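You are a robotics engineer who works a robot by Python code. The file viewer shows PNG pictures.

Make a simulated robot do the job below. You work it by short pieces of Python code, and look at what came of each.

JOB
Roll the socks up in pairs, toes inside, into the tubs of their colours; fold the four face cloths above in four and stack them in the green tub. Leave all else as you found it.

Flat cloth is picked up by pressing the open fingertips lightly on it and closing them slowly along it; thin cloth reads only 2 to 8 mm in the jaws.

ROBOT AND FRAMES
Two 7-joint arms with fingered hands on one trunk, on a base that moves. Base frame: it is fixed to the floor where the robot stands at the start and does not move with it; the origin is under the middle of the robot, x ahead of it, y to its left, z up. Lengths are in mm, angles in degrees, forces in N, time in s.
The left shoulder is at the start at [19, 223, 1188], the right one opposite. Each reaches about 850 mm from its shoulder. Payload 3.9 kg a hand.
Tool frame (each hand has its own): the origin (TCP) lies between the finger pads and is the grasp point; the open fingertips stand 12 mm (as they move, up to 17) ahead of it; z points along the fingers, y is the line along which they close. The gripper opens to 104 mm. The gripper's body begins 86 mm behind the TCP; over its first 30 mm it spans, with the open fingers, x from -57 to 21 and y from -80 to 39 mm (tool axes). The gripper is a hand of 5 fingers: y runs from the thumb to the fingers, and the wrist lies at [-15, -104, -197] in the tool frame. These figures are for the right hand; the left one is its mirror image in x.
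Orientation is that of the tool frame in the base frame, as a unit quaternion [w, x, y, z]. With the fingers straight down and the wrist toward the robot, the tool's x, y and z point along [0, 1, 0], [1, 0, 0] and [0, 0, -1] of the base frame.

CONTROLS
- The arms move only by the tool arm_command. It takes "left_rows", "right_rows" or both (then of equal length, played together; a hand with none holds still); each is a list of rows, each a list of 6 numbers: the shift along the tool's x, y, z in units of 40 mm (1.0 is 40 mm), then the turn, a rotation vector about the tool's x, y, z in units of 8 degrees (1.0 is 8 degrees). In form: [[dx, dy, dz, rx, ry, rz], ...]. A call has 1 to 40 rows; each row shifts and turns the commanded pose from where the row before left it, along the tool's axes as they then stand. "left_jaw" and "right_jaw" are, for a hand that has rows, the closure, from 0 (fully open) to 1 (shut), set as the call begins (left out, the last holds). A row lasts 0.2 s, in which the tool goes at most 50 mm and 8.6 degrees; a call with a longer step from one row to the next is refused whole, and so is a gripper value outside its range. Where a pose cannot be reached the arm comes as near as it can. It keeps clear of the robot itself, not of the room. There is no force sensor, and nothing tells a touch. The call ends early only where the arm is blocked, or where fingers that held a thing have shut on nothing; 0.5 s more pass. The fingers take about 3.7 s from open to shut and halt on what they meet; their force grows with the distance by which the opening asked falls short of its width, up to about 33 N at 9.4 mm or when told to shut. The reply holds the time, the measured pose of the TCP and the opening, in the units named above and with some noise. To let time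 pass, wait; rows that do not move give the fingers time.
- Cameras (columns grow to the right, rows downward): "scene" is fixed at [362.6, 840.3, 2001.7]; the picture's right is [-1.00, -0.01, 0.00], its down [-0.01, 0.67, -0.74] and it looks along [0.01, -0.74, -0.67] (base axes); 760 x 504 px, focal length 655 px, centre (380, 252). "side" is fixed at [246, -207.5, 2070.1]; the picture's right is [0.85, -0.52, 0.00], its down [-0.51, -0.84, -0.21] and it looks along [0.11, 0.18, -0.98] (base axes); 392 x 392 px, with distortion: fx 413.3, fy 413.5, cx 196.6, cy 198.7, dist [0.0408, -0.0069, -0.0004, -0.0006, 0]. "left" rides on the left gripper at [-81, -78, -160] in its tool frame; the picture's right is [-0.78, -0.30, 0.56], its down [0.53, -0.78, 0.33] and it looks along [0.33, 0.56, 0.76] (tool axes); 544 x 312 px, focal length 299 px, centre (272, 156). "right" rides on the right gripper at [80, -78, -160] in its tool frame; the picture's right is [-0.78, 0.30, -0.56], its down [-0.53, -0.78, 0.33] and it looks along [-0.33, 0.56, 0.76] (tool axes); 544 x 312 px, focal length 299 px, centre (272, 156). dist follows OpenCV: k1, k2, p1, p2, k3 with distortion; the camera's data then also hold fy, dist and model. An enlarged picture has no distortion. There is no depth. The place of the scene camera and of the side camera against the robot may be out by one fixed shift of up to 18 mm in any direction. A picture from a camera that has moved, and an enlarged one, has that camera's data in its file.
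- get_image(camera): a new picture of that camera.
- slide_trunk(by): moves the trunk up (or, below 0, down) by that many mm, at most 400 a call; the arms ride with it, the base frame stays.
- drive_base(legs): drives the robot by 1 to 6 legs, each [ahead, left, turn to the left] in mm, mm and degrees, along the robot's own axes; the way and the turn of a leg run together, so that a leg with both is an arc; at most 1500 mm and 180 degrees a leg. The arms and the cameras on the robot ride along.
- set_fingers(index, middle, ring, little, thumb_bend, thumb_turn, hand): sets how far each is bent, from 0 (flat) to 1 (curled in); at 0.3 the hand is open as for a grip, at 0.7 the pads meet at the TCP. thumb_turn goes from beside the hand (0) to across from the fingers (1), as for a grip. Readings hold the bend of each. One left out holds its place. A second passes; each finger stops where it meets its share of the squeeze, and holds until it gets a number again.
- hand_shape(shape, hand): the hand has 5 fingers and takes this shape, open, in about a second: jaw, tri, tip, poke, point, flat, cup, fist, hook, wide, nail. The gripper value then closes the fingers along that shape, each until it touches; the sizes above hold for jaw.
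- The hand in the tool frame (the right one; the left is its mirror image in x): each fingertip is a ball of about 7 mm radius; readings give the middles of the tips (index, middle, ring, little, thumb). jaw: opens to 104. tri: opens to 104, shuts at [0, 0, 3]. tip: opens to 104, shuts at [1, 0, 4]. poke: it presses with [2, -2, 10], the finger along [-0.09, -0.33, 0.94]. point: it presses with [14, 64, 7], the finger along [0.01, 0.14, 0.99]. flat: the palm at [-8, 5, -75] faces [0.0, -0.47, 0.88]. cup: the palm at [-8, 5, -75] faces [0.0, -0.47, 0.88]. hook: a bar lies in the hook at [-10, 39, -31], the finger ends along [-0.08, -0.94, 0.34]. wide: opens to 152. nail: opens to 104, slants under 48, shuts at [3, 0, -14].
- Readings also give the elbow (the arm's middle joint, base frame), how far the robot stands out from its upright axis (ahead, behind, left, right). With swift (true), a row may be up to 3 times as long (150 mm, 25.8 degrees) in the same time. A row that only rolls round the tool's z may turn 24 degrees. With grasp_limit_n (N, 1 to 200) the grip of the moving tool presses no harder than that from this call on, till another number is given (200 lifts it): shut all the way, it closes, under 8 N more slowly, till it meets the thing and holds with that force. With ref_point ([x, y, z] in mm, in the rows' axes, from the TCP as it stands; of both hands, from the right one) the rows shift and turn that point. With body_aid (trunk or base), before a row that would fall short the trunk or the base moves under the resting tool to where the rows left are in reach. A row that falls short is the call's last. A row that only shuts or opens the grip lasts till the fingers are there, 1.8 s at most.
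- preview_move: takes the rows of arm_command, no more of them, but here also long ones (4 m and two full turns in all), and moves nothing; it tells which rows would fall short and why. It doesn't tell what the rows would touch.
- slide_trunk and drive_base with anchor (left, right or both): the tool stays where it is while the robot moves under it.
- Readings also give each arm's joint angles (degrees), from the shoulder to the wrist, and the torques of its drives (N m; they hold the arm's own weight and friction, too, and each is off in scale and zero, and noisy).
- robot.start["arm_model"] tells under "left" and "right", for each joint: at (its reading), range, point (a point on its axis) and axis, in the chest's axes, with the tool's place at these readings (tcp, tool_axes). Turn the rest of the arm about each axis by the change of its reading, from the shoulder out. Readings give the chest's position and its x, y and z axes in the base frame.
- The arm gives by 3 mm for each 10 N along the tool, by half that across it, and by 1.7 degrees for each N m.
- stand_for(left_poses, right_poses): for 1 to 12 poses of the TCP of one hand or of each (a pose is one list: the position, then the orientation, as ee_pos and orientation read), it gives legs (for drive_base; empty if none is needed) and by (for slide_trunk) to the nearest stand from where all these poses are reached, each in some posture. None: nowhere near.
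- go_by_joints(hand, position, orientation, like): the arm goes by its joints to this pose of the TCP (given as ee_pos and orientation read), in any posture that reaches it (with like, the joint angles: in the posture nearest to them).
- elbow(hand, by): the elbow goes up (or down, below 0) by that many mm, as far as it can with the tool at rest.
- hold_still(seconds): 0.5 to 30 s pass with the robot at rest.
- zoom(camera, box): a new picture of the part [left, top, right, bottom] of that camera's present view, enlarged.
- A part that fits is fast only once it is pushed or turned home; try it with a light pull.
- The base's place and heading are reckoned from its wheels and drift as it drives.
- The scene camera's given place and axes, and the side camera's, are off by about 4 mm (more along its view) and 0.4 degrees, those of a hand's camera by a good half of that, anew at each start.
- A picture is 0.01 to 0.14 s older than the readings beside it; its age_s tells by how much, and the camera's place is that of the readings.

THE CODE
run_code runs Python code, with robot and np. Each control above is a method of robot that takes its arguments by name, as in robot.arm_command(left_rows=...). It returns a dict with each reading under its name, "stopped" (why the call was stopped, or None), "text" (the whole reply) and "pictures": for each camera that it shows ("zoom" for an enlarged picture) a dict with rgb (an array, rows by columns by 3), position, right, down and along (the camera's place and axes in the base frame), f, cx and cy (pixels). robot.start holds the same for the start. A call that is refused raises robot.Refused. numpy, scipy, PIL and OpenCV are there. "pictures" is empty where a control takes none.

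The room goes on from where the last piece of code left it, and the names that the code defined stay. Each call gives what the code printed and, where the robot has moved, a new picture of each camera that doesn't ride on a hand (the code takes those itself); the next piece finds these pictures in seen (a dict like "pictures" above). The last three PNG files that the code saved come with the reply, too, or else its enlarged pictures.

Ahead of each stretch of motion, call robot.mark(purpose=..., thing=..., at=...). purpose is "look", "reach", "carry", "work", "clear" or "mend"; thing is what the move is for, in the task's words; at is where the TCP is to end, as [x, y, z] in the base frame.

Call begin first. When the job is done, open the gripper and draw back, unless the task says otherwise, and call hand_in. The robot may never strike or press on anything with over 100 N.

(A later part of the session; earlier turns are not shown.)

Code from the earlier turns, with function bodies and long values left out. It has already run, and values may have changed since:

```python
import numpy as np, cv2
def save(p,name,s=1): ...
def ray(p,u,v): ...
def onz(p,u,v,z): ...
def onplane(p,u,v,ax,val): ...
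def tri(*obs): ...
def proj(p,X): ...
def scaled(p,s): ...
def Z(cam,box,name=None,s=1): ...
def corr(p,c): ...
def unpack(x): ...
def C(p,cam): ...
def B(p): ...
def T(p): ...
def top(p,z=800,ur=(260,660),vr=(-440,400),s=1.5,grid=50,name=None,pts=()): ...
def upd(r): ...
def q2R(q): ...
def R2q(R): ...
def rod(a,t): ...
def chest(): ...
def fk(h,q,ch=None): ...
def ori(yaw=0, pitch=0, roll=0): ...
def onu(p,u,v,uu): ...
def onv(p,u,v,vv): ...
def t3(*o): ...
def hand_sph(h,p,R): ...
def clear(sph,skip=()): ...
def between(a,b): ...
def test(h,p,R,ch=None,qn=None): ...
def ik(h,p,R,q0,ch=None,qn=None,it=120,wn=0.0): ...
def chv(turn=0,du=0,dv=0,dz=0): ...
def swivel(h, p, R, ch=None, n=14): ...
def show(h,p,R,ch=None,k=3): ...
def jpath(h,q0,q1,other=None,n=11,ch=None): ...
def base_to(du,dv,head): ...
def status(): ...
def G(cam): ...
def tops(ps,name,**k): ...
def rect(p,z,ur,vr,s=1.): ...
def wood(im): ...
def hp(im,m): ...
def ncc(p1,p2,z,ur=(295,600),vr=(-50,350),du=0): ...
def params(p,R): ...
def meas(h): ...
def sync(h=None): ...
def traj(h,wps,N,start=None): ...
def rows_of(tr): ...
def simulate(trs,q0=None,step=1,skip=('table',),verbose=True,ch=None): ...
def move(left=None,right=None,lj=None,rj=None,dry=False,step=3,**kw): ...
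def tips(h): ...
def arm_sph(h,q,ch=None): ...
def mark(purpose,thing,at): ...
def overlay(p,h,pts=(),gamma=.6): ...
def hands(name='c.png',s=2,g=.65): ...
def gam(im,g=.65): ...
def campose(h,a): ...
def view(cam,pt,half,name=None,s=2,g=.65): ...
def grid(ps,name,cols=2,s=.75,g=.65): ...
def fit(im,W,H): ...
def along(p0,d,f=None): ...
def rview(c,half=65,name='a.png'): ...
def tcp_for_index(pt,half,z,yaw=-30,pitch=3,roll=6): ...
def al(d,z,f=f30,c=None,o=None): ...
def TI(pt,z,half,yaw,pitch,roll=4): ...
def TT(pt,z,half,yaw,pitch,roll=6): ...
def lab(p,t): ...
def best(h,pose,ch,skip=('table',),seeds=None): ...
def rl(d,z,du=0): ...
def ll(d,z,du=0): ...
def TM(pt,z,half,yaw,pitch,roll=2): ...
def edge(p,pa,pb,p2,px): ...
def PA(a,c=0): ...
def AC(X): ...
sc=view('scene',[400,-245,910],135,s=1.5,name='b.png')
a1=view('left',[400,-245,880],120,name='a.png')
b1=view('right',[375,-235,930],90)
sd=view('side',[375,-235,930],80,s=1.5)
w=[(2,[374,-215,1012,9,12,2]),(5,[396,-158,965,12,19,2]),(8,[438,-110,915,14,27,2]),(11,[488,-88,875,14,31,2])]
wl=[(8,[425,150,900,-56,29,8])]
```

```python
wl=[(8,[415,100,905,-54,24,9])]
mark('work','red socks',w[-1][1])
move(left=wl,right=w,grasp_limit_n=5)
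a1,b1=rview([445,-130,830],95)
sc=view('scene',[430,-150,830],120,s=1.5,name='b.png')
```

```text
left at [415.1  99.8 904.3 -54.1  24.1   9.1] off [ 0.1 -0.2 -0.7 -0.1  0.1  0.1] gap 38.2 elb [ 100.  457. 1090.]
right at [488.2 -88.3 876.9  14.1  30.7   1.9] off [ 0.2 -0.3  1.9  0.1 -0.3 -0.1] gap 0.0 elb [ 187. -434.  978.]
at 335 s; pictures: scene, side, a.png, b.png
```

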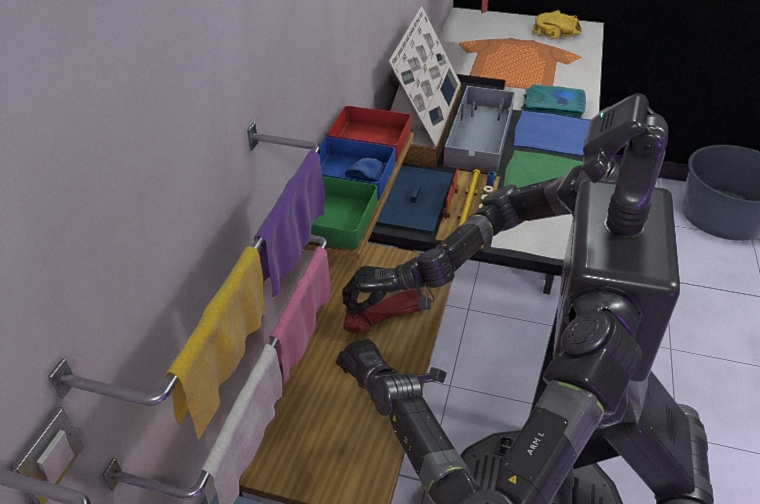

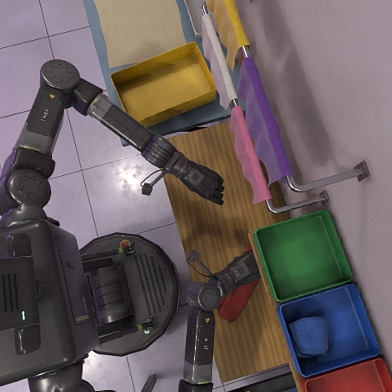

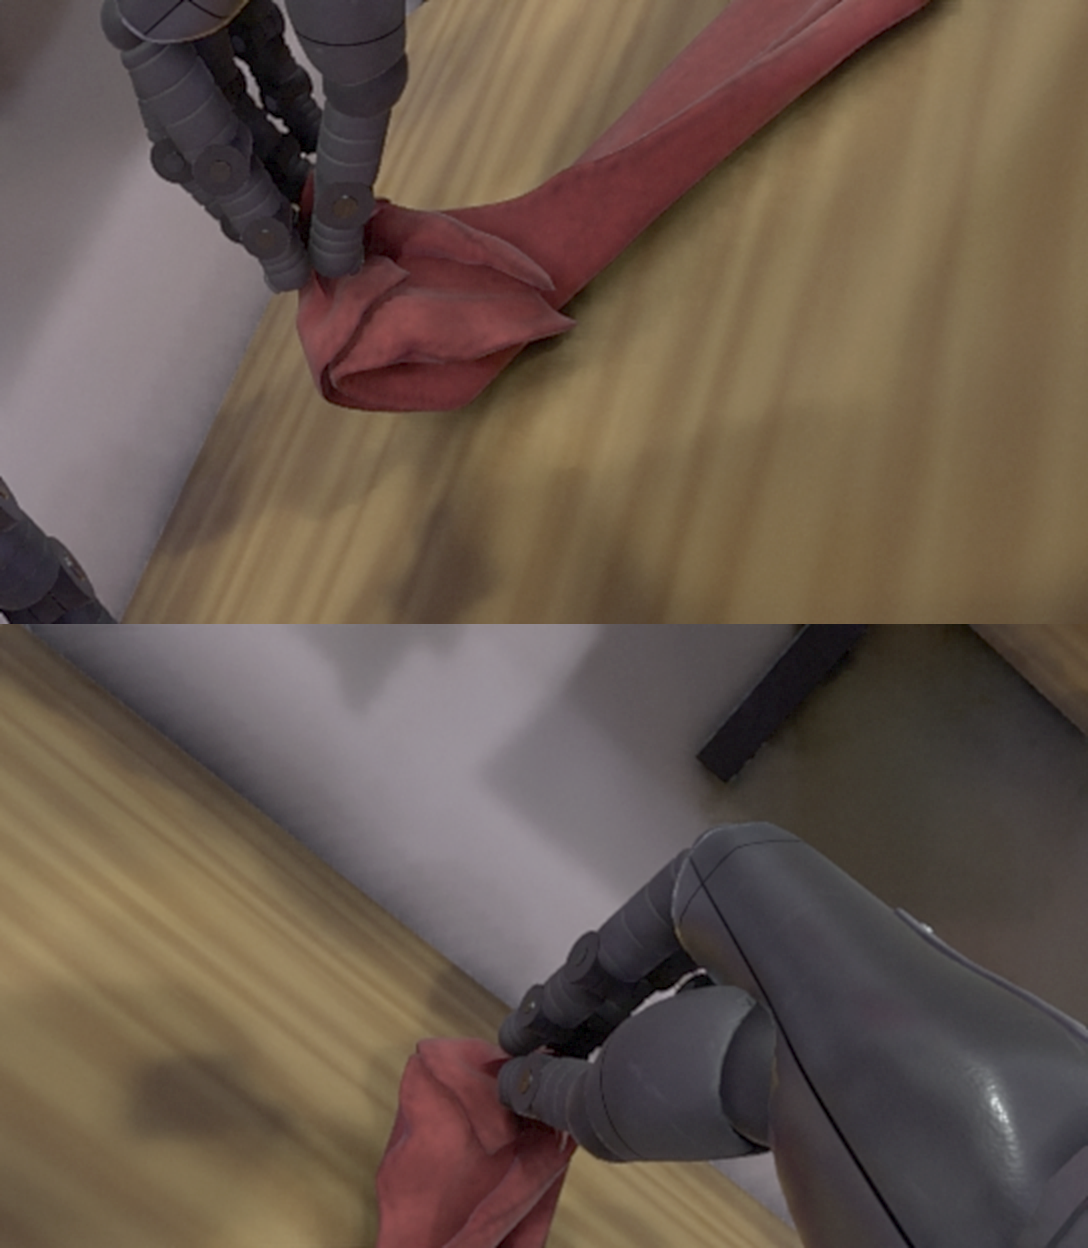

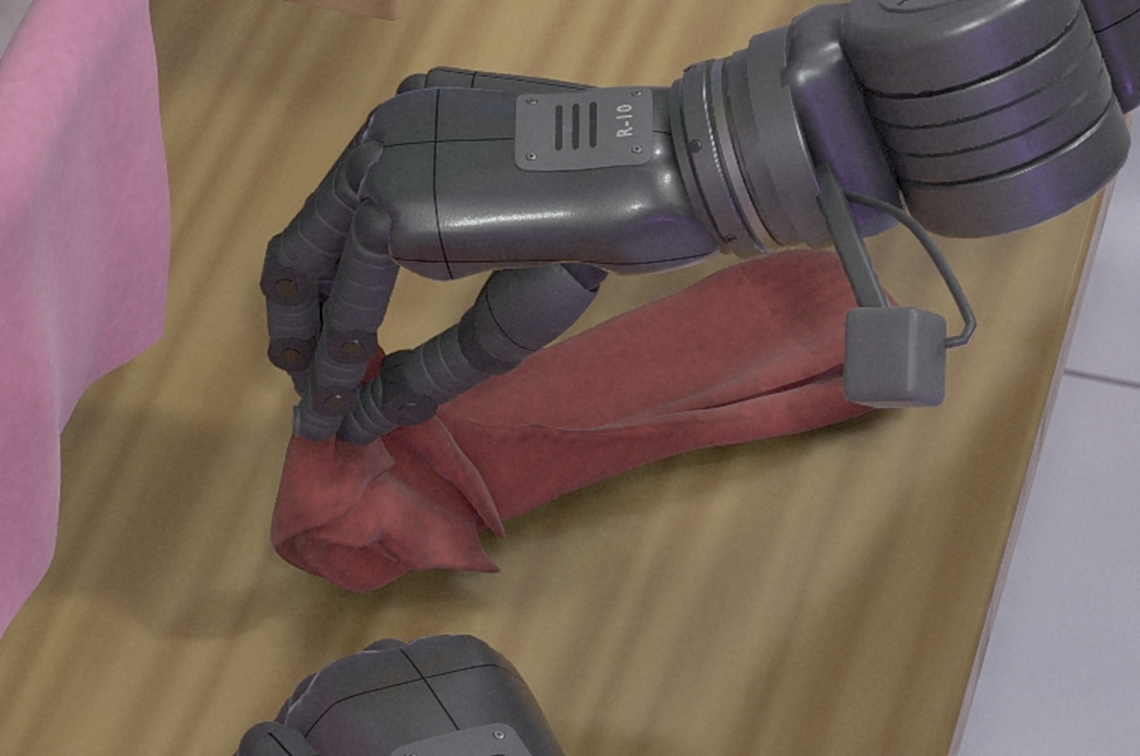

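```python
a1=view('left',[455,-100,830],70);b1=C(scaled(G('right'),2),'right');sd=view('side',[430,-150,820],130,s=1.6)
grid([a1,b1],'a.png',cols=1,s=1)
save(gam(sd['rgb'],.7),'b.png')
```

```text
at 335 s; pictures: a.png, b.png
```

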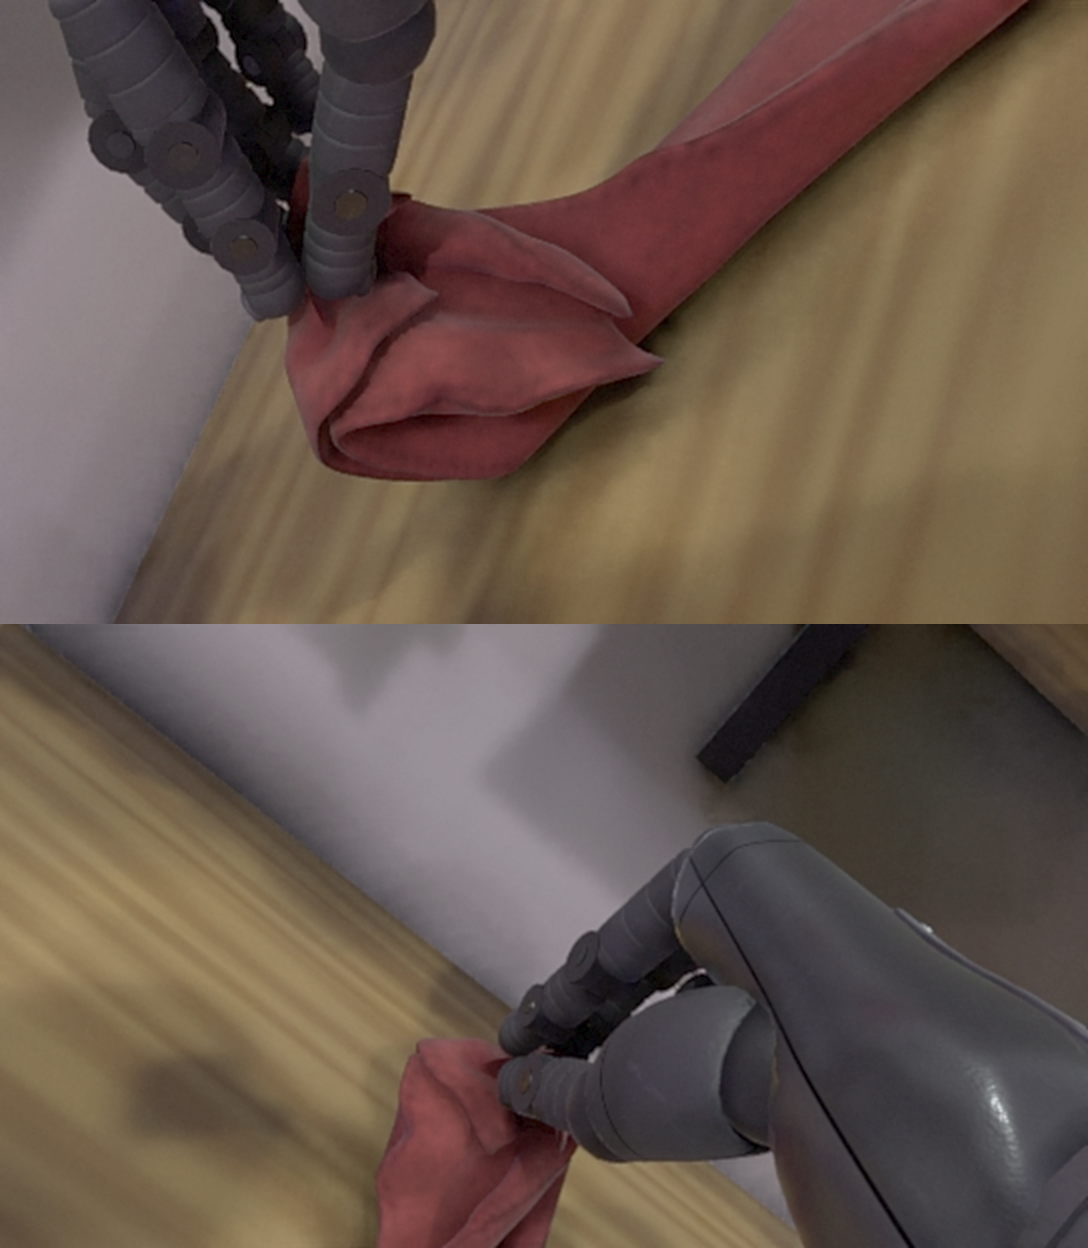

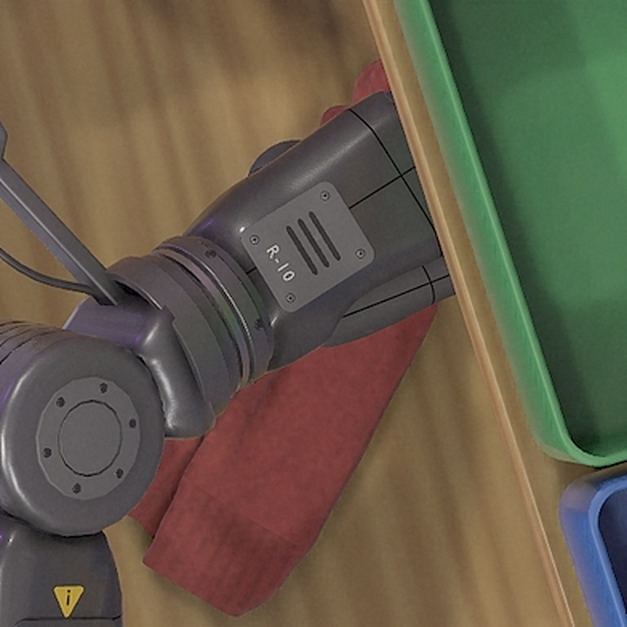

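```python
l2=C(Z('left',[330,0,544,123],s=2),'left')
s2=view('scene',[420,-150,820],65,s=1.5)
grid([l2],'a.png',cols=1,s=1);save(gam(s2['rgb'],.6),'b.png')
for n,pa,pb in [('bottom corner',(510,475),(365,590)),('P1 left',(320,450),(273,540)),('tip1',(663,360),(498,571)),('tip2',(632,315),(503,537)),('outer tip',(438,293),(388,465))]:
    print(n,t3((a1,)+pa,(sc,)+pb))
for px in [(143,560),(237,615),(310,545),(432,315),(133,512)]: print(px,T(onz(sd,*px,806)).round())
```

```text
bottom corner (array([475., -75., 805.]), [3.0, 3.0])
P1 left (array([498., -59., 841.]), [4.7, 4.7])
tip1 (array([435., -88., 812.]), [3.7, 3.7])
tip2 (array([434., -89., 826.]), [3.0, 3.0])
outer tip (array([470., -92., 848.]), [4.3, 4.3])
(143, 560) [ 334. -223.  806.]
(237, 615) [ 365. -255.  806.]
(310, 545) [ 402. -237.  806.]
(432, 315) [ 478. -162.  806.]
(133, 512) [ 335. -204.  806.]
at 335 s; pictures: a.png, b.png
```

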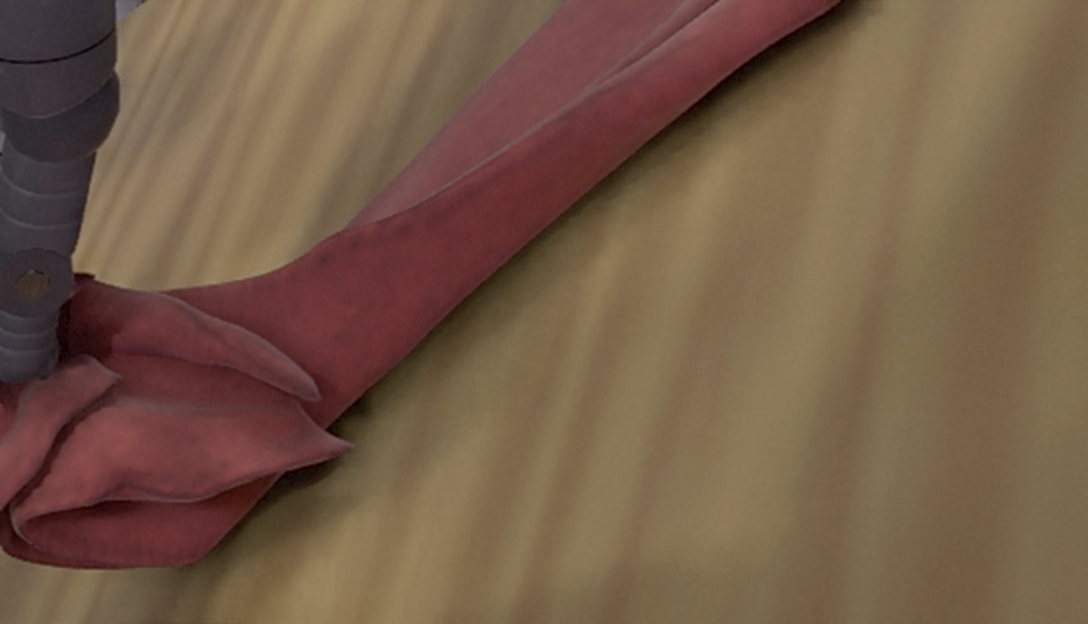

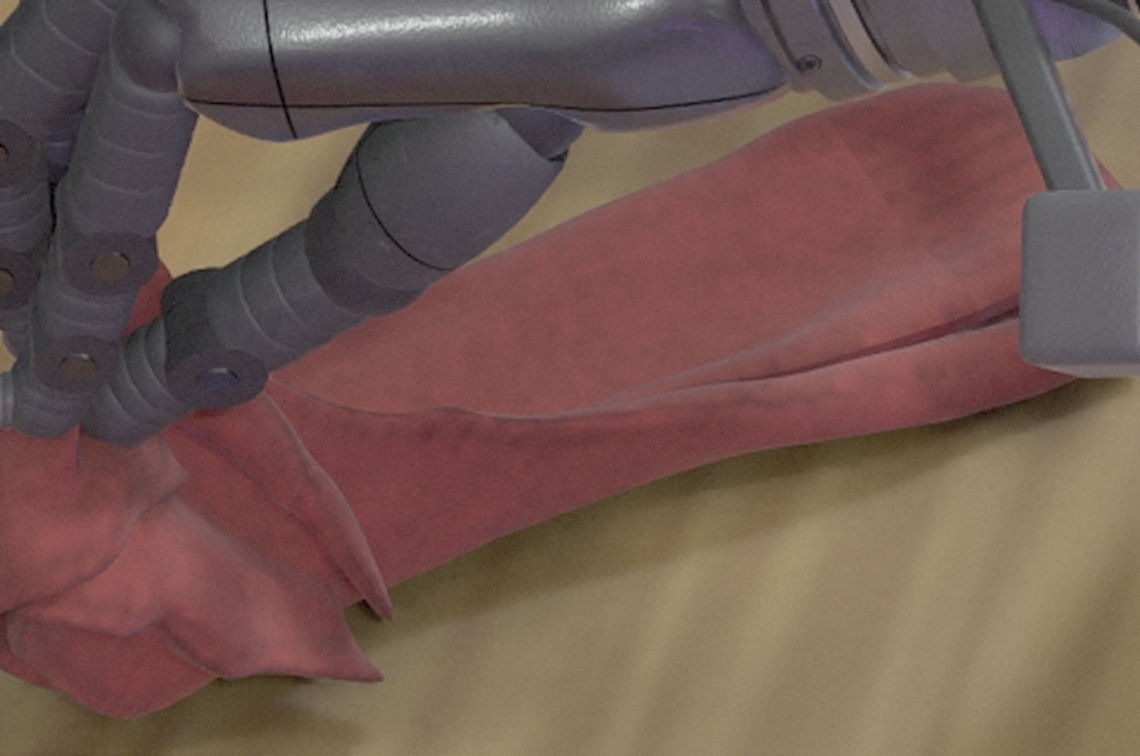

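```python
w=[(3,[450,-120,925,24,26,2]),(6,[405,-165,985,38,17,2]),(9,[380,-195,1045,50,10,2])]
trs=move(right=w,dry=True,step=1)
```

```text
max step 30.7 5.9
 0 r [ 44  31 -70 109 -11 -59  71] e0 [(89, 'shelf', 'heel'), (90, 'rtable', 'elb')] | (128, 'kn', 'cam')
 1 r [ 45  34 -70 112  -8 -58  70] e0 [(82, 'shelf', 'heel'), (92, 'bracket', 'palm')] | (137, 'fm', 'kn')
 2 r [ 48  39 -70 117   1 -57  66] e0 [(68, 'shelf', 'heel'), (75, 'bracket', 'kn')] | (148, 'fm', 'kn')
 3 r [ 51  44 -70 122  10 -55  62] e0 [(51, 'shelf', 'palm'), (61, 'bracket', 'kn')] | (161, 'fm', 'fm')
 4 r [ 56  50 -70 125  21 -53  57] e0 [(38, 'shelf', 'palm'), (57, 'bracket', 'kn')] | (172, 'fm', 'fm')
 5 r [ 62  55 -71 128  35 -50  49] e0 [(20, 'shelf', 'kn'), (41, 'tubs', 'kn')] | (186, 'fm', 'fm')
 6 r [ 68  59 -72 128  49 -48  40] e0 [(6, 'shelf', 'kn'), (25, 'tubs', 'kn')] | (202, 'fm', 'fm')
 7 r [ 74  62 -73 128  65 -49  29] e0 [(1, 'shelf', 'lit'), (12, 'tubs', 'kn')] | (219, 'fm', 'fm')
 8 r [ 79  64 -72 126  78 -52  18] e0 [(-6, 'shelf', 'lit'), (2, 'tubs', 'lit')] | (237, 'fm', 'fm')
 9 r [ 81  64 -71 125  84 -54  13] e0 [(-3, 'shelf', 'lit'), (2, 'tubs', 'lit')] | (245, 'fm', 'fm')
every row is in reach
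right fingertips at the last pose, as now bent (base frame): [[315.0, -281.0, 1042.0], [325.0, -295.0, 1042.0], [330.0, -311.0, 1045.0], [338.0, -324.0, 1057.0], [308.0, -293.0, 1041.0]]
at 335 s; pictures: scene, side
```

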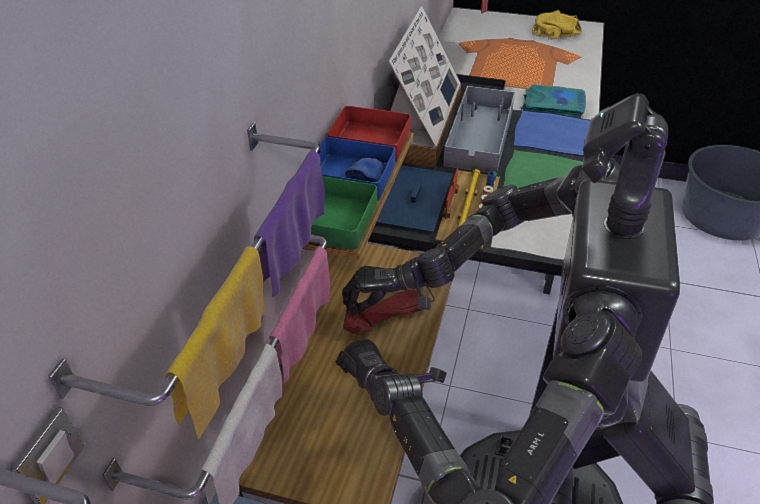

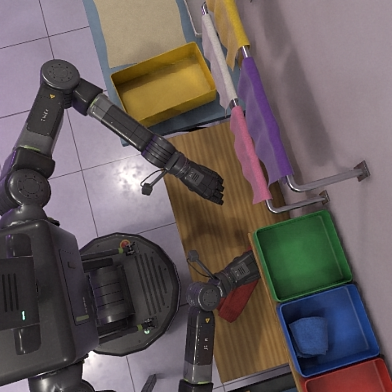

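```python
w=[(3,[432,-118,925,24,28,2]),(6,[370,-160,985,38,22,2]),(9,[340,-190,1055,50,16,2])]
trs=move(right=w,dry=True,step=1)
```

```text
max step 33.9 5.6
 0 r [ 44  31 -70 109 -11 -59  71] e0 [(89, 'shelf', 'heel'), (90, 'rtable', 'elb')] | (128, 'kn', 'cam')
 1 r [ 44  34 -70 113  -8 -58  70] e0 [(84, 'shelf', 'heel'), (94, 'bracket', 'kn')] | (136, 'fm', 'kn')
 2 r [ 46  39 -70 119  -2 -58  67] e0 [(75, 'shelf', 'palm'), (79, 'bracket', 'kn')] | (146, 'fm', 'kn')
 3 r [ 48  45 -70 126   5 -56  64] e0 [(61, 'shelf', 'kn'), (72, 'bracket', 'kn')] | (155, 'fm', 'fm')
 4 r [ 51  51 -70 131  13 -53  61] e0 [(48, 'shelf', 'kn'), (68, 'tubs', 'kn')] | (167, 'fm', 'fm')
 5 r [ 56  58 -70 135  24 -50  56] e0 [(41, 'shelf', 'kn'), (59, 'tubs', 'kn')] | (184, 'fm', 'fm')
 6 r [ 62  63 -71 137  37 -46  49] e0 [(31, 'shelf', 'lit'), (50, 'tubs', 'lit')] | (203, 'fm', 'fm')
 7 r [ 70  68 -72 138  54 -44  37] e0 [(28, 'shelf', 'lit'), (39, 'tubs', 'lit')] | (224, 'fm', 'fm')
 8 r [ 77  71 -71 137  72 -45  24] e0 [(37, 'shelf', 'lit'), (42, 'tubs', 'lit')] | (247, 'fm', 'fm')
 9 r [ 79  71 -70 136  80 -47  19] e0 [(43, 'shelf', 'lit'), (46, 'tubs', 'lit')] | (258, 'fm', 'fm')
every row is in reach
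right fingertips at the last pose, as now bent (base frame): [[278.0, -265.0, 1053.0], [288.0, -279.0, 1052.0], [293.0, -295.0, 1055.0], [300.0, -309.0, 1067.0], [271.0, -277.0, 1050.0]]
at 335 s; pictures: scene, side
```

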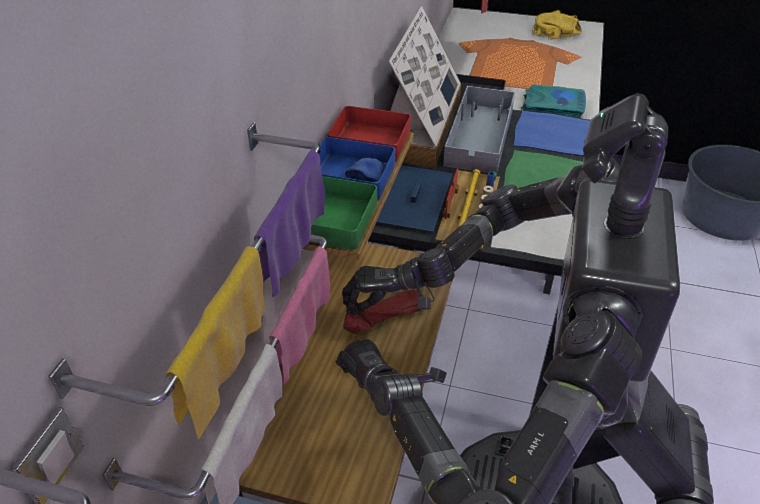

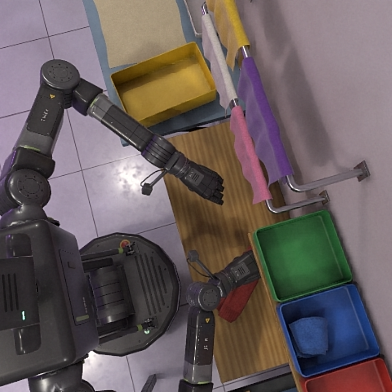

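```python
w=[(3,[432,-118,925,24,28,2]),(6,[370,-160,985,38,22,2]),(9,[346,-190,1055,50,16,2])]
mark('mend','red socks',w[-1][1])
move(right=w,grasp_limit_n=5)
sc=view('scene',[350,-200,920],135,s=1.5,name='b.png')
a1=C(scaled(G('left'),2),'left');b1=C(scaled(G('right'),2),'right');grid([a1,b1],'a.png',cols=1,s=1)
```

```text
right at [ 346.  -190.7 1055.8   50.    16.1    2.1] off [-0.  -0.7  0.8  0.   0.1  0.1] gap 0.0 elb [ 115. -582. 1164.]
at 339 s; pictures: scene, side, b.png, a.png
```

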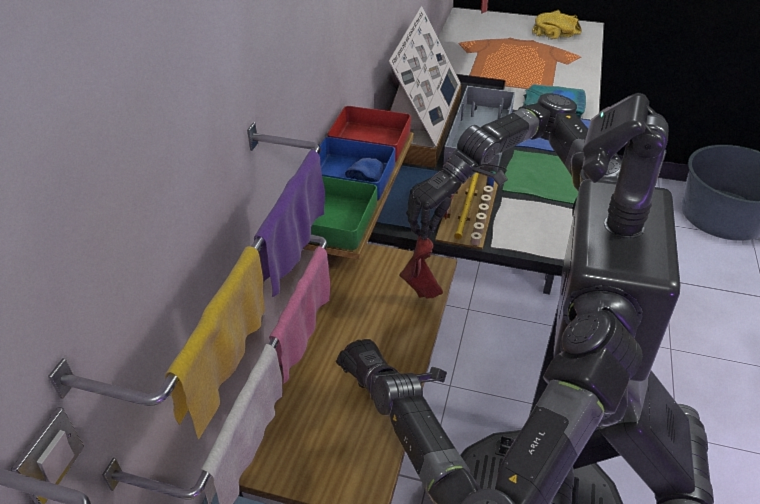

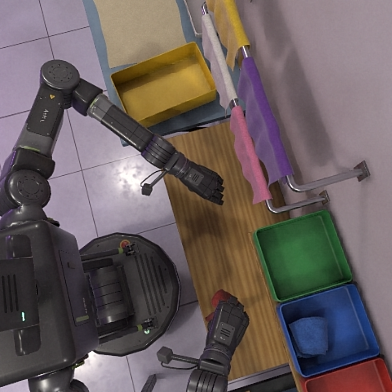

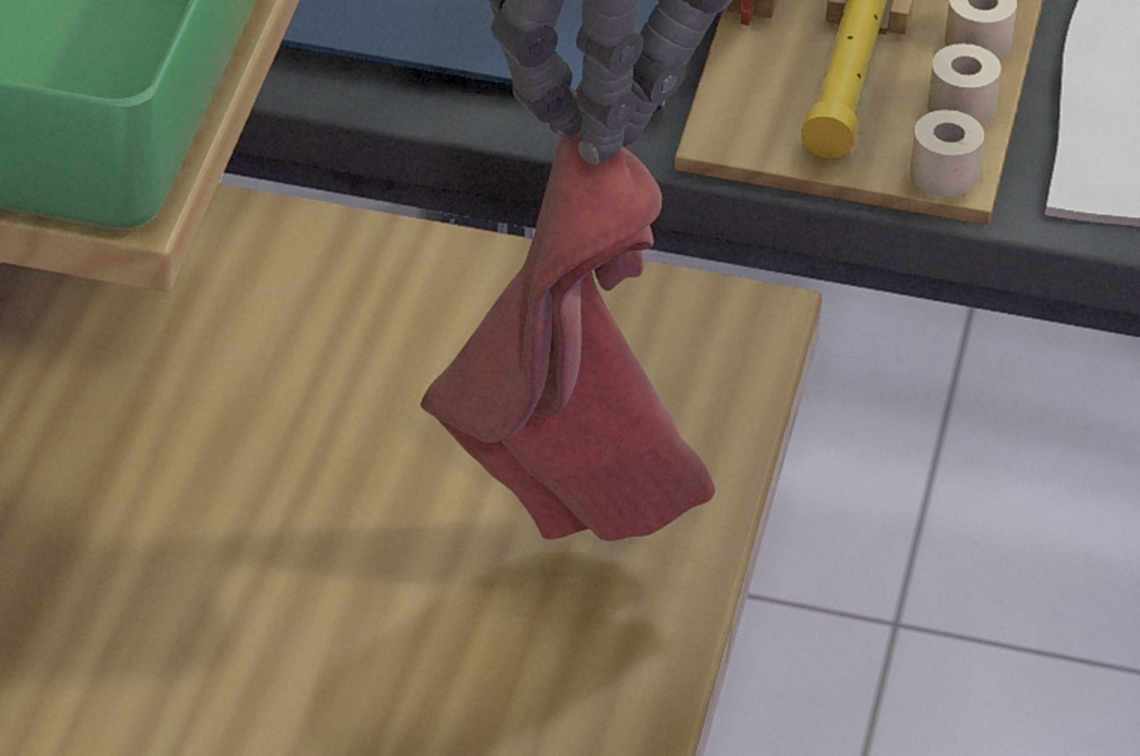

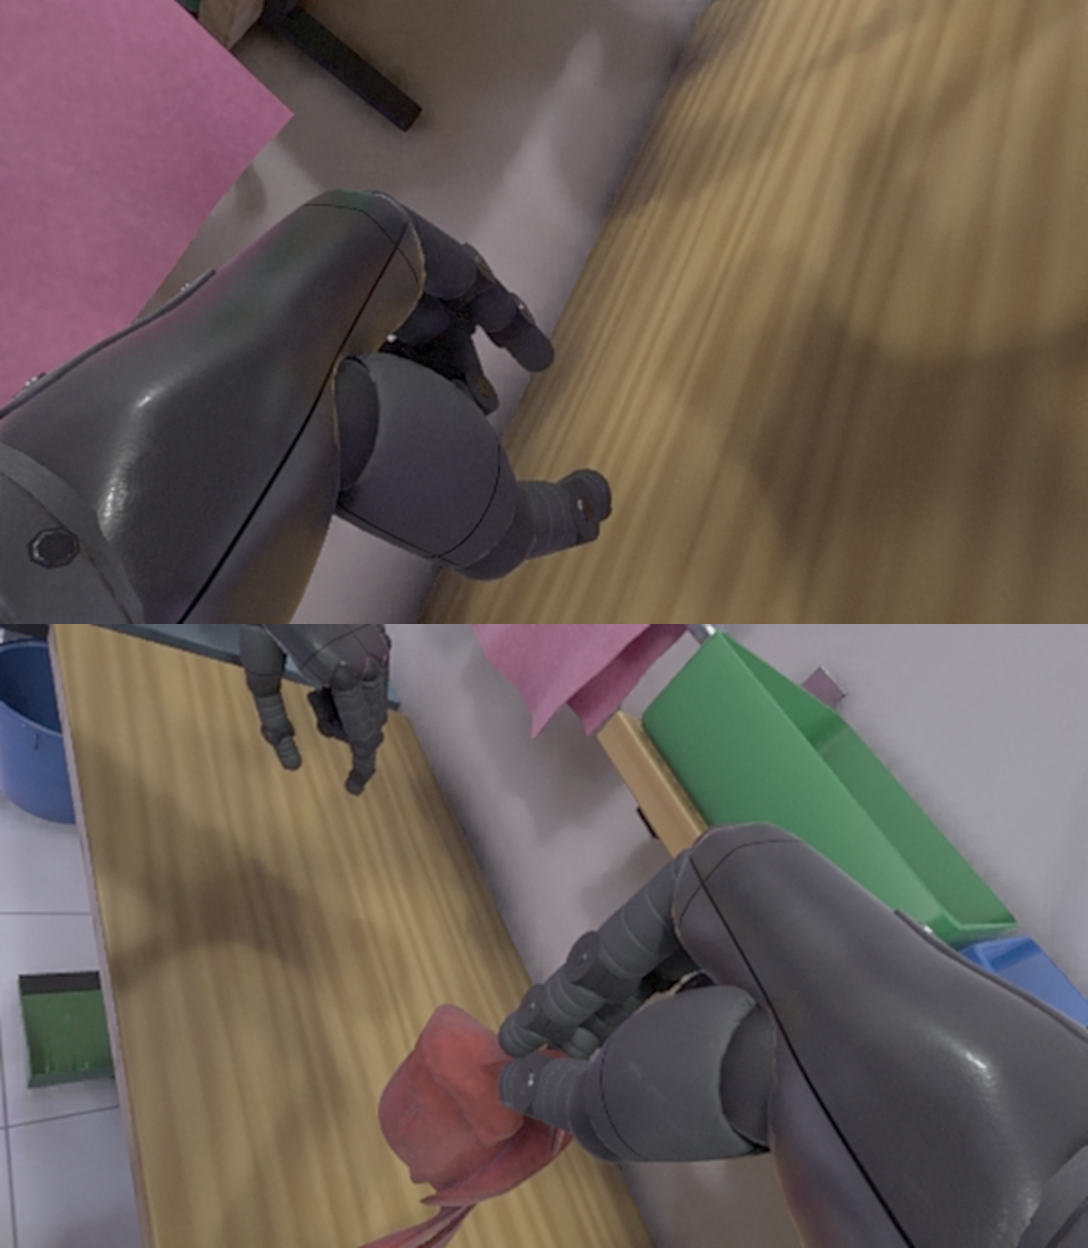

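```python
w=[(3,[338,-175,1052,78,12,2]),(5,[335,-165,1048,98,8,2])]
trs=move(right=w,dry=True,step=1)
w2=w+[(7,[352,-158,1010,98,10,2]),(9,[378,-148,965,88,16,2]),(12,[425,-130,915,60,26,2]),(15,[470,-120,895,25,30,2]),(19,[515,-140,872,-20,30,2])]
trs=move(right=w2,dry=True,step=1)
print([j['range'] for j in robot.start['arm_model']['right']['joints']] if 'joints' in robot.start['arm_model']['right'] else robot.start['arm_model']['right'])
```

```text
max step 7.1 12.6
 0 r [ 78  70 -68 135  80 -48  18] e0 [(37, 'shelf', 'lit'), (40, 'tubs', 'lit')] | (256, 'fm', 'fm')
 1 r [ 78  69 -68 132  87 -48   9] e0 [(38, 'shelf', 'lit'), (41, 'tubs', 'lit')] | (252, 'fm', 'fm')
 2 r [ 78  66 -68 127 100 -51  -9] e0 [(42, 'shelf', 'lit'), (46, 'tubs', 'lit')] | (244, 'kn', 'fm')
 3 r [ 78  62 -67 121 110 -57 -23] e0 [(48, 'shelf', 'lit'), (52, 'tubs', 'kn')] | (237, 'kn', 'fm')
 4 r [ 79  56 -67 115 116 -66 -35] e0 [(52, 'tubs', 'palm'), (53, 'shelf', 'kn')] | (226, 'kn', 'fm')
 5 r [ 80  52 -67 111 118 -71 -41] e0 [(49, 'tubs', 'palm'), (55, 'shelf', 'kn')] | (218, 'kn', 'fm')
every row is in reach
right fingertips at the last pose, as now bent (base frame): [[274.0, -242.0, 1045.0], [291.0, -245.0, 1045.0], [306.0, -251.0, 1048.0], [321.0, -254.0, 1060.0], [278.0, -256.0, 1044.0]]
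max step 26.7 14.8
 0 r [ 78  70 -68 135  80 -48  18] e0 [(37, 'shelf', 'lit'), (40, 'tubs', 'lit')] | (256, 'fm', 'fm')
 1 r [ 78  69 -68 132  87 -48   9] e0 [(38, 'shelf', 'lit'), (41, 'tubs', 'lit')] | (252, 'fm', 'fm')
 2 r [ 78  66 -68 127 100 -51  -9] e0 [(42, 'shelf', 'lit'), (46, 'tubs', 'lit')] | (244, 'kn', 'fm')
 3 r [ 78  62 -67 121 110 -57 -23] e0 [(48, 'shelf', 'lit'), (52, 'tubs', 'kn')] | (237, 'kn', 'fm')
 4 r [ 79  56 -67 115 116 -66 -35] e0 [(52, 'tubs', 'palm'), (54, 'shelf', 'kn')] | (227, 'kn', 'fm')
 5 r [ 80  52 -67 111 118 -71 -41] e0 [(49, 'tubs', 'palm'), (55, 'shelf', 'kn')] | (218, 'kn', 'fm')
 6 r [ 78  52 -68 110 118 -70 -43] e0 [(42, 'tubs', 'flange'), (46, 'shelf', 'kn')] | (208, 'fm', 'fm')
 7 r [ 75  51 -69 107 117 -68 -47] e0 [(22, 'tubs', 'wrist'), (28, 'shelf', 'palm')] | (192, 'fm', 'fm')
 8 r [ 71  51 -69 106 116 -63 -48] e0 [(11, 'tubs', 'wrist'), (16, 'shelf', 'palm')] | (179, 'fm', 'fm')
 9 r [ 67  52 -69 106 114 -55 -48] e0 [(10, 'shelf', 'palm'), (14, 'tubs', 'wrist')] | (170, 'fm', 'fm')
10 r [ 63  53 -70 106 111 -46 -45] e0 [(16, 'shelf', 'wrist'), (21, 'tubs', 'wrist')] | (162, 'fm', 'fm')
11 r [ 60  54 -72 108 104 -34 -37] e0 [(31, 'shelf', 'flange'), (41, 'tubs', 'wrist')] | (154, 'fm', 'fm')
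12 r [ 60  54 -77 110  84 -22 -16] e0 [(46, 'shelf', 'heel'), (65, 'tubs', 'wrist')] | (152, 'fm', 'fm')
13 r [ 50  51 -68 113  48 -24  18] e0 [(58, 'shelf', 'heel'), (77, 'tubs', 'heel')] | (153, 'fm', 'fm')
14 r [ 38  44 -56 115  24 -35  35] e0 [(67, 'shelf', 'heel'), (84, 'bracket', 'kn')] | (157, 'fm', 'fm')
15 r [ 31  36 -50 115   8 -47  43] e0 [(67, 'rtable', 'elb'), (73, 'shelf', 'heel')] | (163, 'fm', 'kn')
16 r [ 27  27 -47 114  -8 -58  50] e0 [(41, 'rtable', 'elb'), (78, 'shelf', 'heel')] | (152, 'kn', 'cam')
17 r [ 25  17 -45 109 -22 -69  56] e0 [(52, 'rtable', 'elb'), (81, 'shelf', 'heel')] | (106, 'kn', 'cam')
18 r [ 26  10 -45 103 -32 -76  61] e0 [(81, 'rtable', 'elb'), (82, 'shelf', 'heel')] | (69, 'fm', 'cam')
19 r [ 26   8 -44 100 -36 -79  63] e0 [(81, 'wall', 'fm'), (82, 'shelf', 'heel')] | (55, 'fm', 'cam')
every row is in reach
right fingertips at the last pose, as now bent (base frame): [[468.0, -269.0, 871.0], [458.0, -283.0, 871.0], [444.0, -293.0, 872.0], [431.0, -303.0, 883.0], [455.0, -268.0, 865.0]]
{'at': [-25.22, 143.53, 80.82, 60.52, 105.14, -105.91, 24.45], 'range': [[-66.0, 170.0], [-23.0, 147.0], [-147.0, 147.0], [2.0, 144.0], [-164.0, 164.0], [-115.0, 115.0], [-172.0, 172.0]], 'point': [[39.8, -152.2, 0.8], [39.8, -221.7, 0.9], [73.4, -280.0, 72.4], [159.9, -400.3, 248.7], [211.5, -379.8, 330.4], [316.7, -297.7, 486.8], [351.1, -297.7, 443.9]], 'axis': [[0.0, -1.0, 0.0012], [-0.9048, 0.0005, 0.4259], [0.3425, -0.5936, 0.7282], [-0.8528, 0.1289, 0.5061], [0.5118, 0.3993, 0.7607], [0.3232, -0.9099, 0.2602], [0.6252, -0.0011, -0.7805]], 'slides': [False, False, False, False, False, False, False], 'tcp': [427.0, -283.0, 292.7], 'tool_axes': [[-0.0002, 1.0, -0.0016], [0.9996, 0.0002, 0.0296], [0.0296, -0.0016, -0.9996]]}
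at 339 s; pictures: scene, side
```

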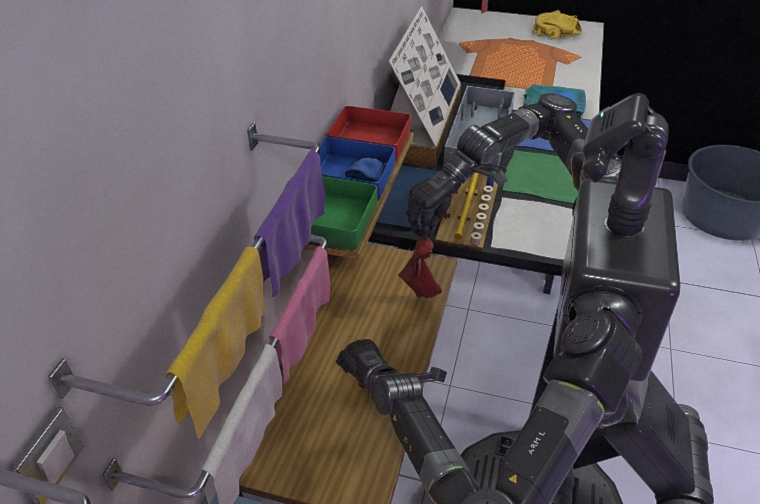

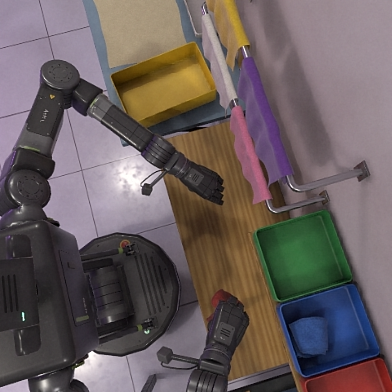

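```python
w=[(4,[346,-185,1050,78,12,-4]),(8,[348,-178,1040,100,10,-10])]
trs=move(right=w,dry=True,step=2)
mark('mend','red socks',w[-1][1])
move(right=w,grasp_limit_n=5)
sc=view('scene',[350,-190,910],135,s=1.5,name='b.png')
a1=C(scaled(G('left'),2),'left');b1=C(scaled(G('right'),2),'right');grid([a1,b1],'a.png',cols=1,s=1)
```

```text
max step 4.1 9.1
 0 r [ 78  70 -68 135  80 -48  18] e0 [(37, 'shelf', 'lit'), (40, 'tubs', 'lit')] | (256, 'fm', 'fm')
 2 r [ 78  68 -68 130  92 -49   0] e0 [(38, 'shelf', 'lit'), (41, 'tubs', 'lit')] | (250, 'fm', 'fm')
 4 r [ 78  64 -67 123 105 -55 -24] e0 [(45, 'shelf', 'lit'), (49, 'tubs', 'lit')] | (243, 'kn', 'fm')
 6 r [ 77  61 -66 119 112 -60 -41] e0 [(55, 'shelf', 'lit'), (55, 'tubs', 'kn')] | (236, 'fm', 'fm')
 8 r [ 76  58 -66 116 115 -63 -50] e0 [(56, 'tubs', 'palm'), (57, 'shelf', 'kn')] | (231, 'fm', 'fm')
every row is in reach
right fingertips at the last pose, as now bent (base frame): [[284.0, -258.0, 1036.0], [300.0, -260.0, 1040.0], [315.0, -267.0, 1046.0], [327.0, -269.0, 1060.0], [288.0, -272.0, 1036.0]]
Traceback (most recent call last):
  File "code185", line 5, in <module>
    move(right=w,grasp_limit_n=5)
    ~~~~^^^^^^^^^^^^^^^^^^^^^^^^^
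  File "code23", line 51, in move
    r=upd(robot.arm_command(**args,**kw))
          ~~~~~~~~~~~~~~~~~^^^^^^^^^^^^^
Refused: row 3 steps farther than a row can; nothing moved
at 339 s; pictures: scene, side
```

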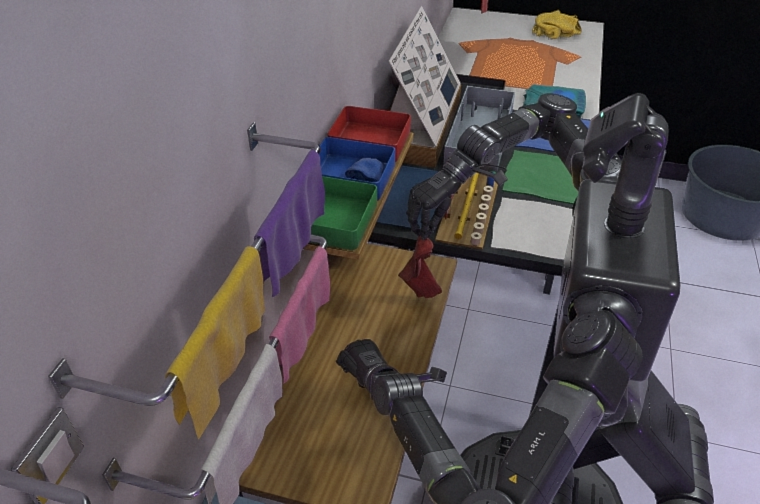

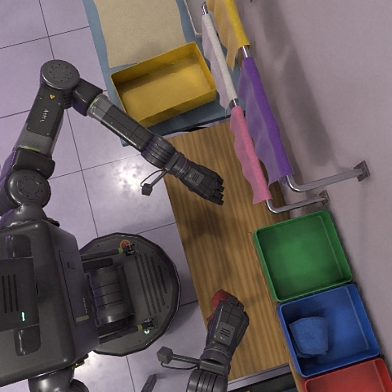

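```python
w=[(2,[346,-188,1054,59,15,0]),(7,[348,-180,1043,92,11,-8]),(9,[348,-178,1040,100,10,-10])]
mark('mend','red socks',w[-1][1])
move(right=w,grasp_limit_n=5)
sc=view('scene',[350,-190,910],135,s=1.5,name='b.png')
a1=C(scaled(G('left'),2),'left');b1=C(scaled(G('right'),2),'right');grid([a1,b1],'a.png',cols=1,s=1)
```

```text
right at [ 347.6 -177.7 1040.3   99.9   10.    -9.9] off [-0.4  0.3  0.3 -0.1  0.   0.1] gap 0.0 elb [ 171. -549. 1146.]
at 342 s; pictures: scene, side, b.png, a.png
```

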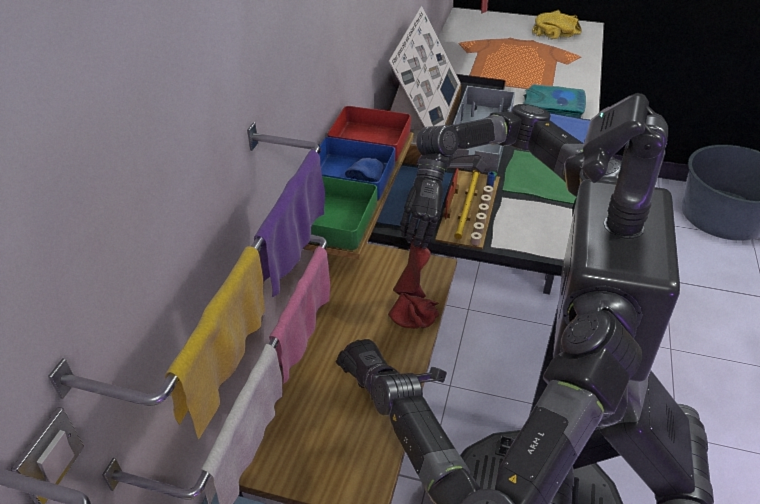

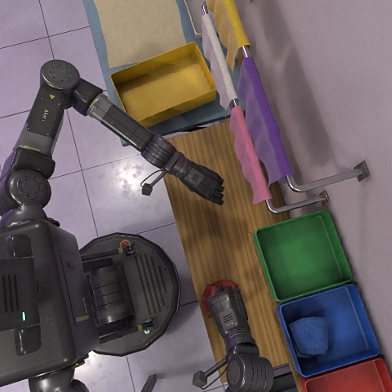

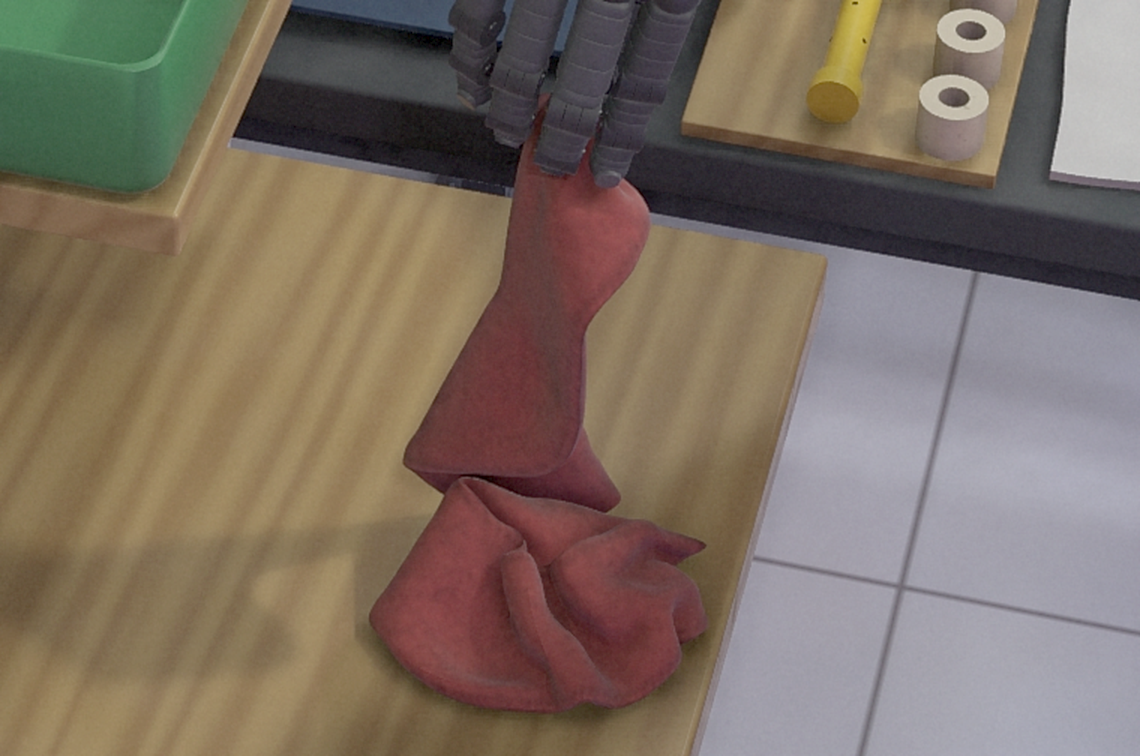

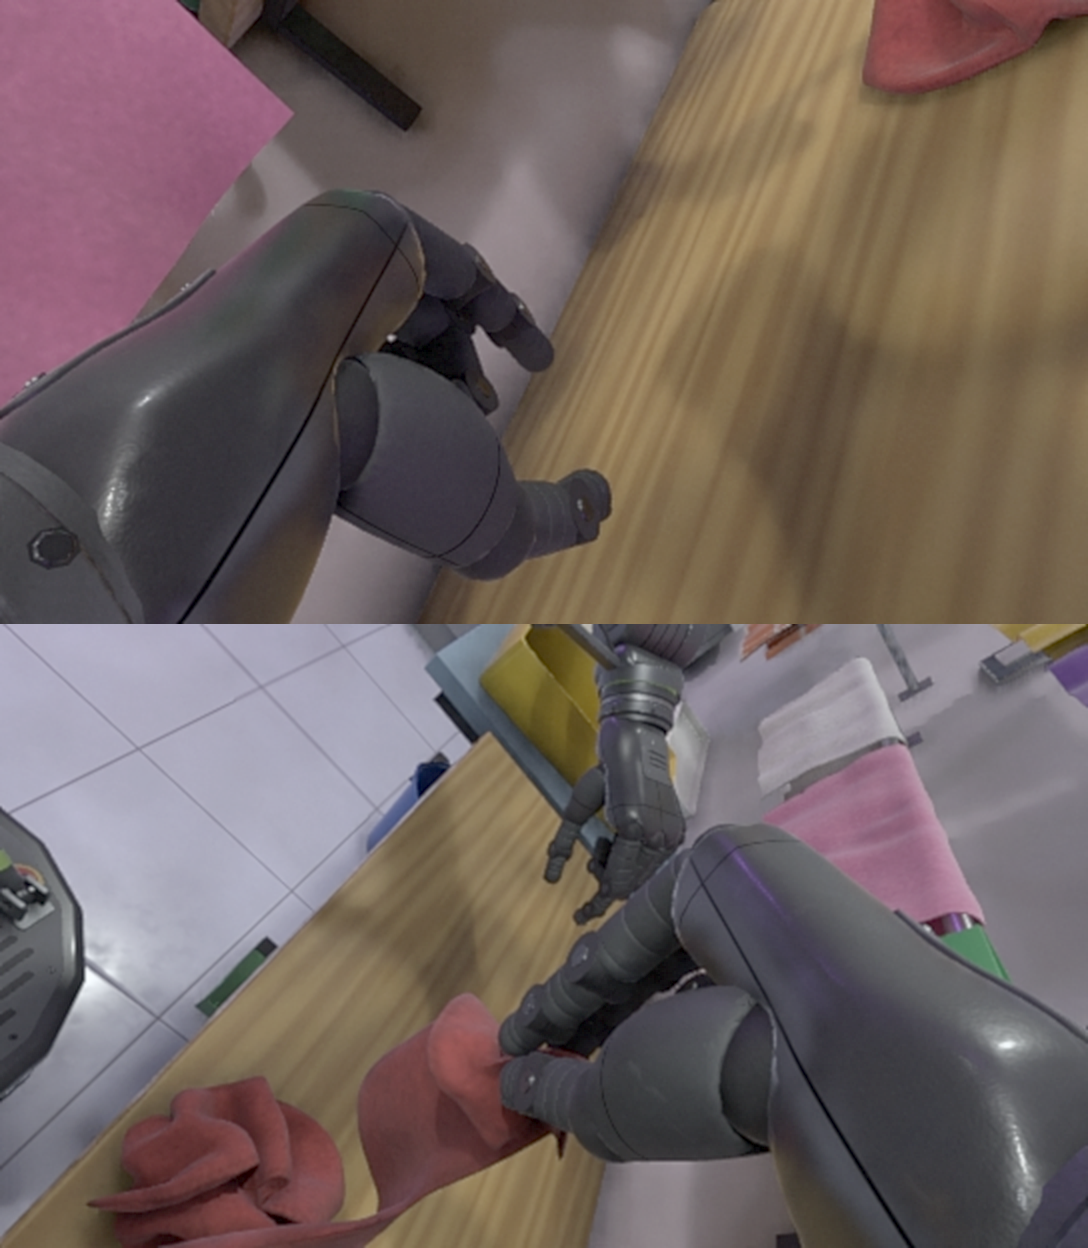

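```python
sd=view('side',[350,-190,850],100,s=1.6);b2=C(Z('right',[0,150,290,312],s=2),'right')
save(np.hstack([fit(gam(b2['rgb'],.6),1088,624),fit(gam(sd['rgb'],.7),624,624)]),'a.png')
top(sc,z=810,ur=(270,470),vr=(-300,-60),s=4,grid=20,name='b.png')
print(T(b1['position']))
for n,pa in [('far corner',(405,462)),('Znose',(570,460)),('apex',(500,290)),('cuffR',(620,500))]:
    print(n,[(z,T(onz(sc,*pa,z)).round().tolist(),proj(b1,onz(sc,*pa,z)).round().tolist()) for z in (820,860,900,940)])
```

```text
[ 259.71355038 -296.24088905 1167.55005041]
far corner [(820, [421.0, -221.0, 820.0], [297.0, 680.0]), (860, [411.0, -183.0, 860.0], [362.0, 593.0]), (900, [401.0, -144.0, 900.0], [426.0, 507.0]), (940, [391.0, -106.0, 940.0], [490.0, 422.0])]
Znose [(820, [360.0, -238.0, 820.0], [175.0, 658.0]), (860, [352.0, -200.0, 860.0], [253.0, 562.0]), (900, [345.0, -161.0, 900.0], [329.0, 467.0]), (940, [337.0, -122.0, 940.0], [404.0, 375.0])]
apex [(820, [409.0, -323.0, 820.0], [120.0, 946.0]), (860, [399.0, -282.0, 860.0], [215.0, 818.0]), (900, [390.0, -240.0, 900.0], [306.0, 693.0]), (940, [380.0, -199.0, 940.0], [395.0, 573.0])]
cuffR [(820, [337.0, -223.0, 820.0], [159.0, 599.0]), (860, [330.0, -185.0, 860.0], [236.0, 507.0]), (900, [323.0, -146.0, 900.0], [312.0, 416.0]), (940, [316.0, -108.0, 940.0], [386.0, 326.0])]
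at 342 s; pictures: a.png, b.png
```

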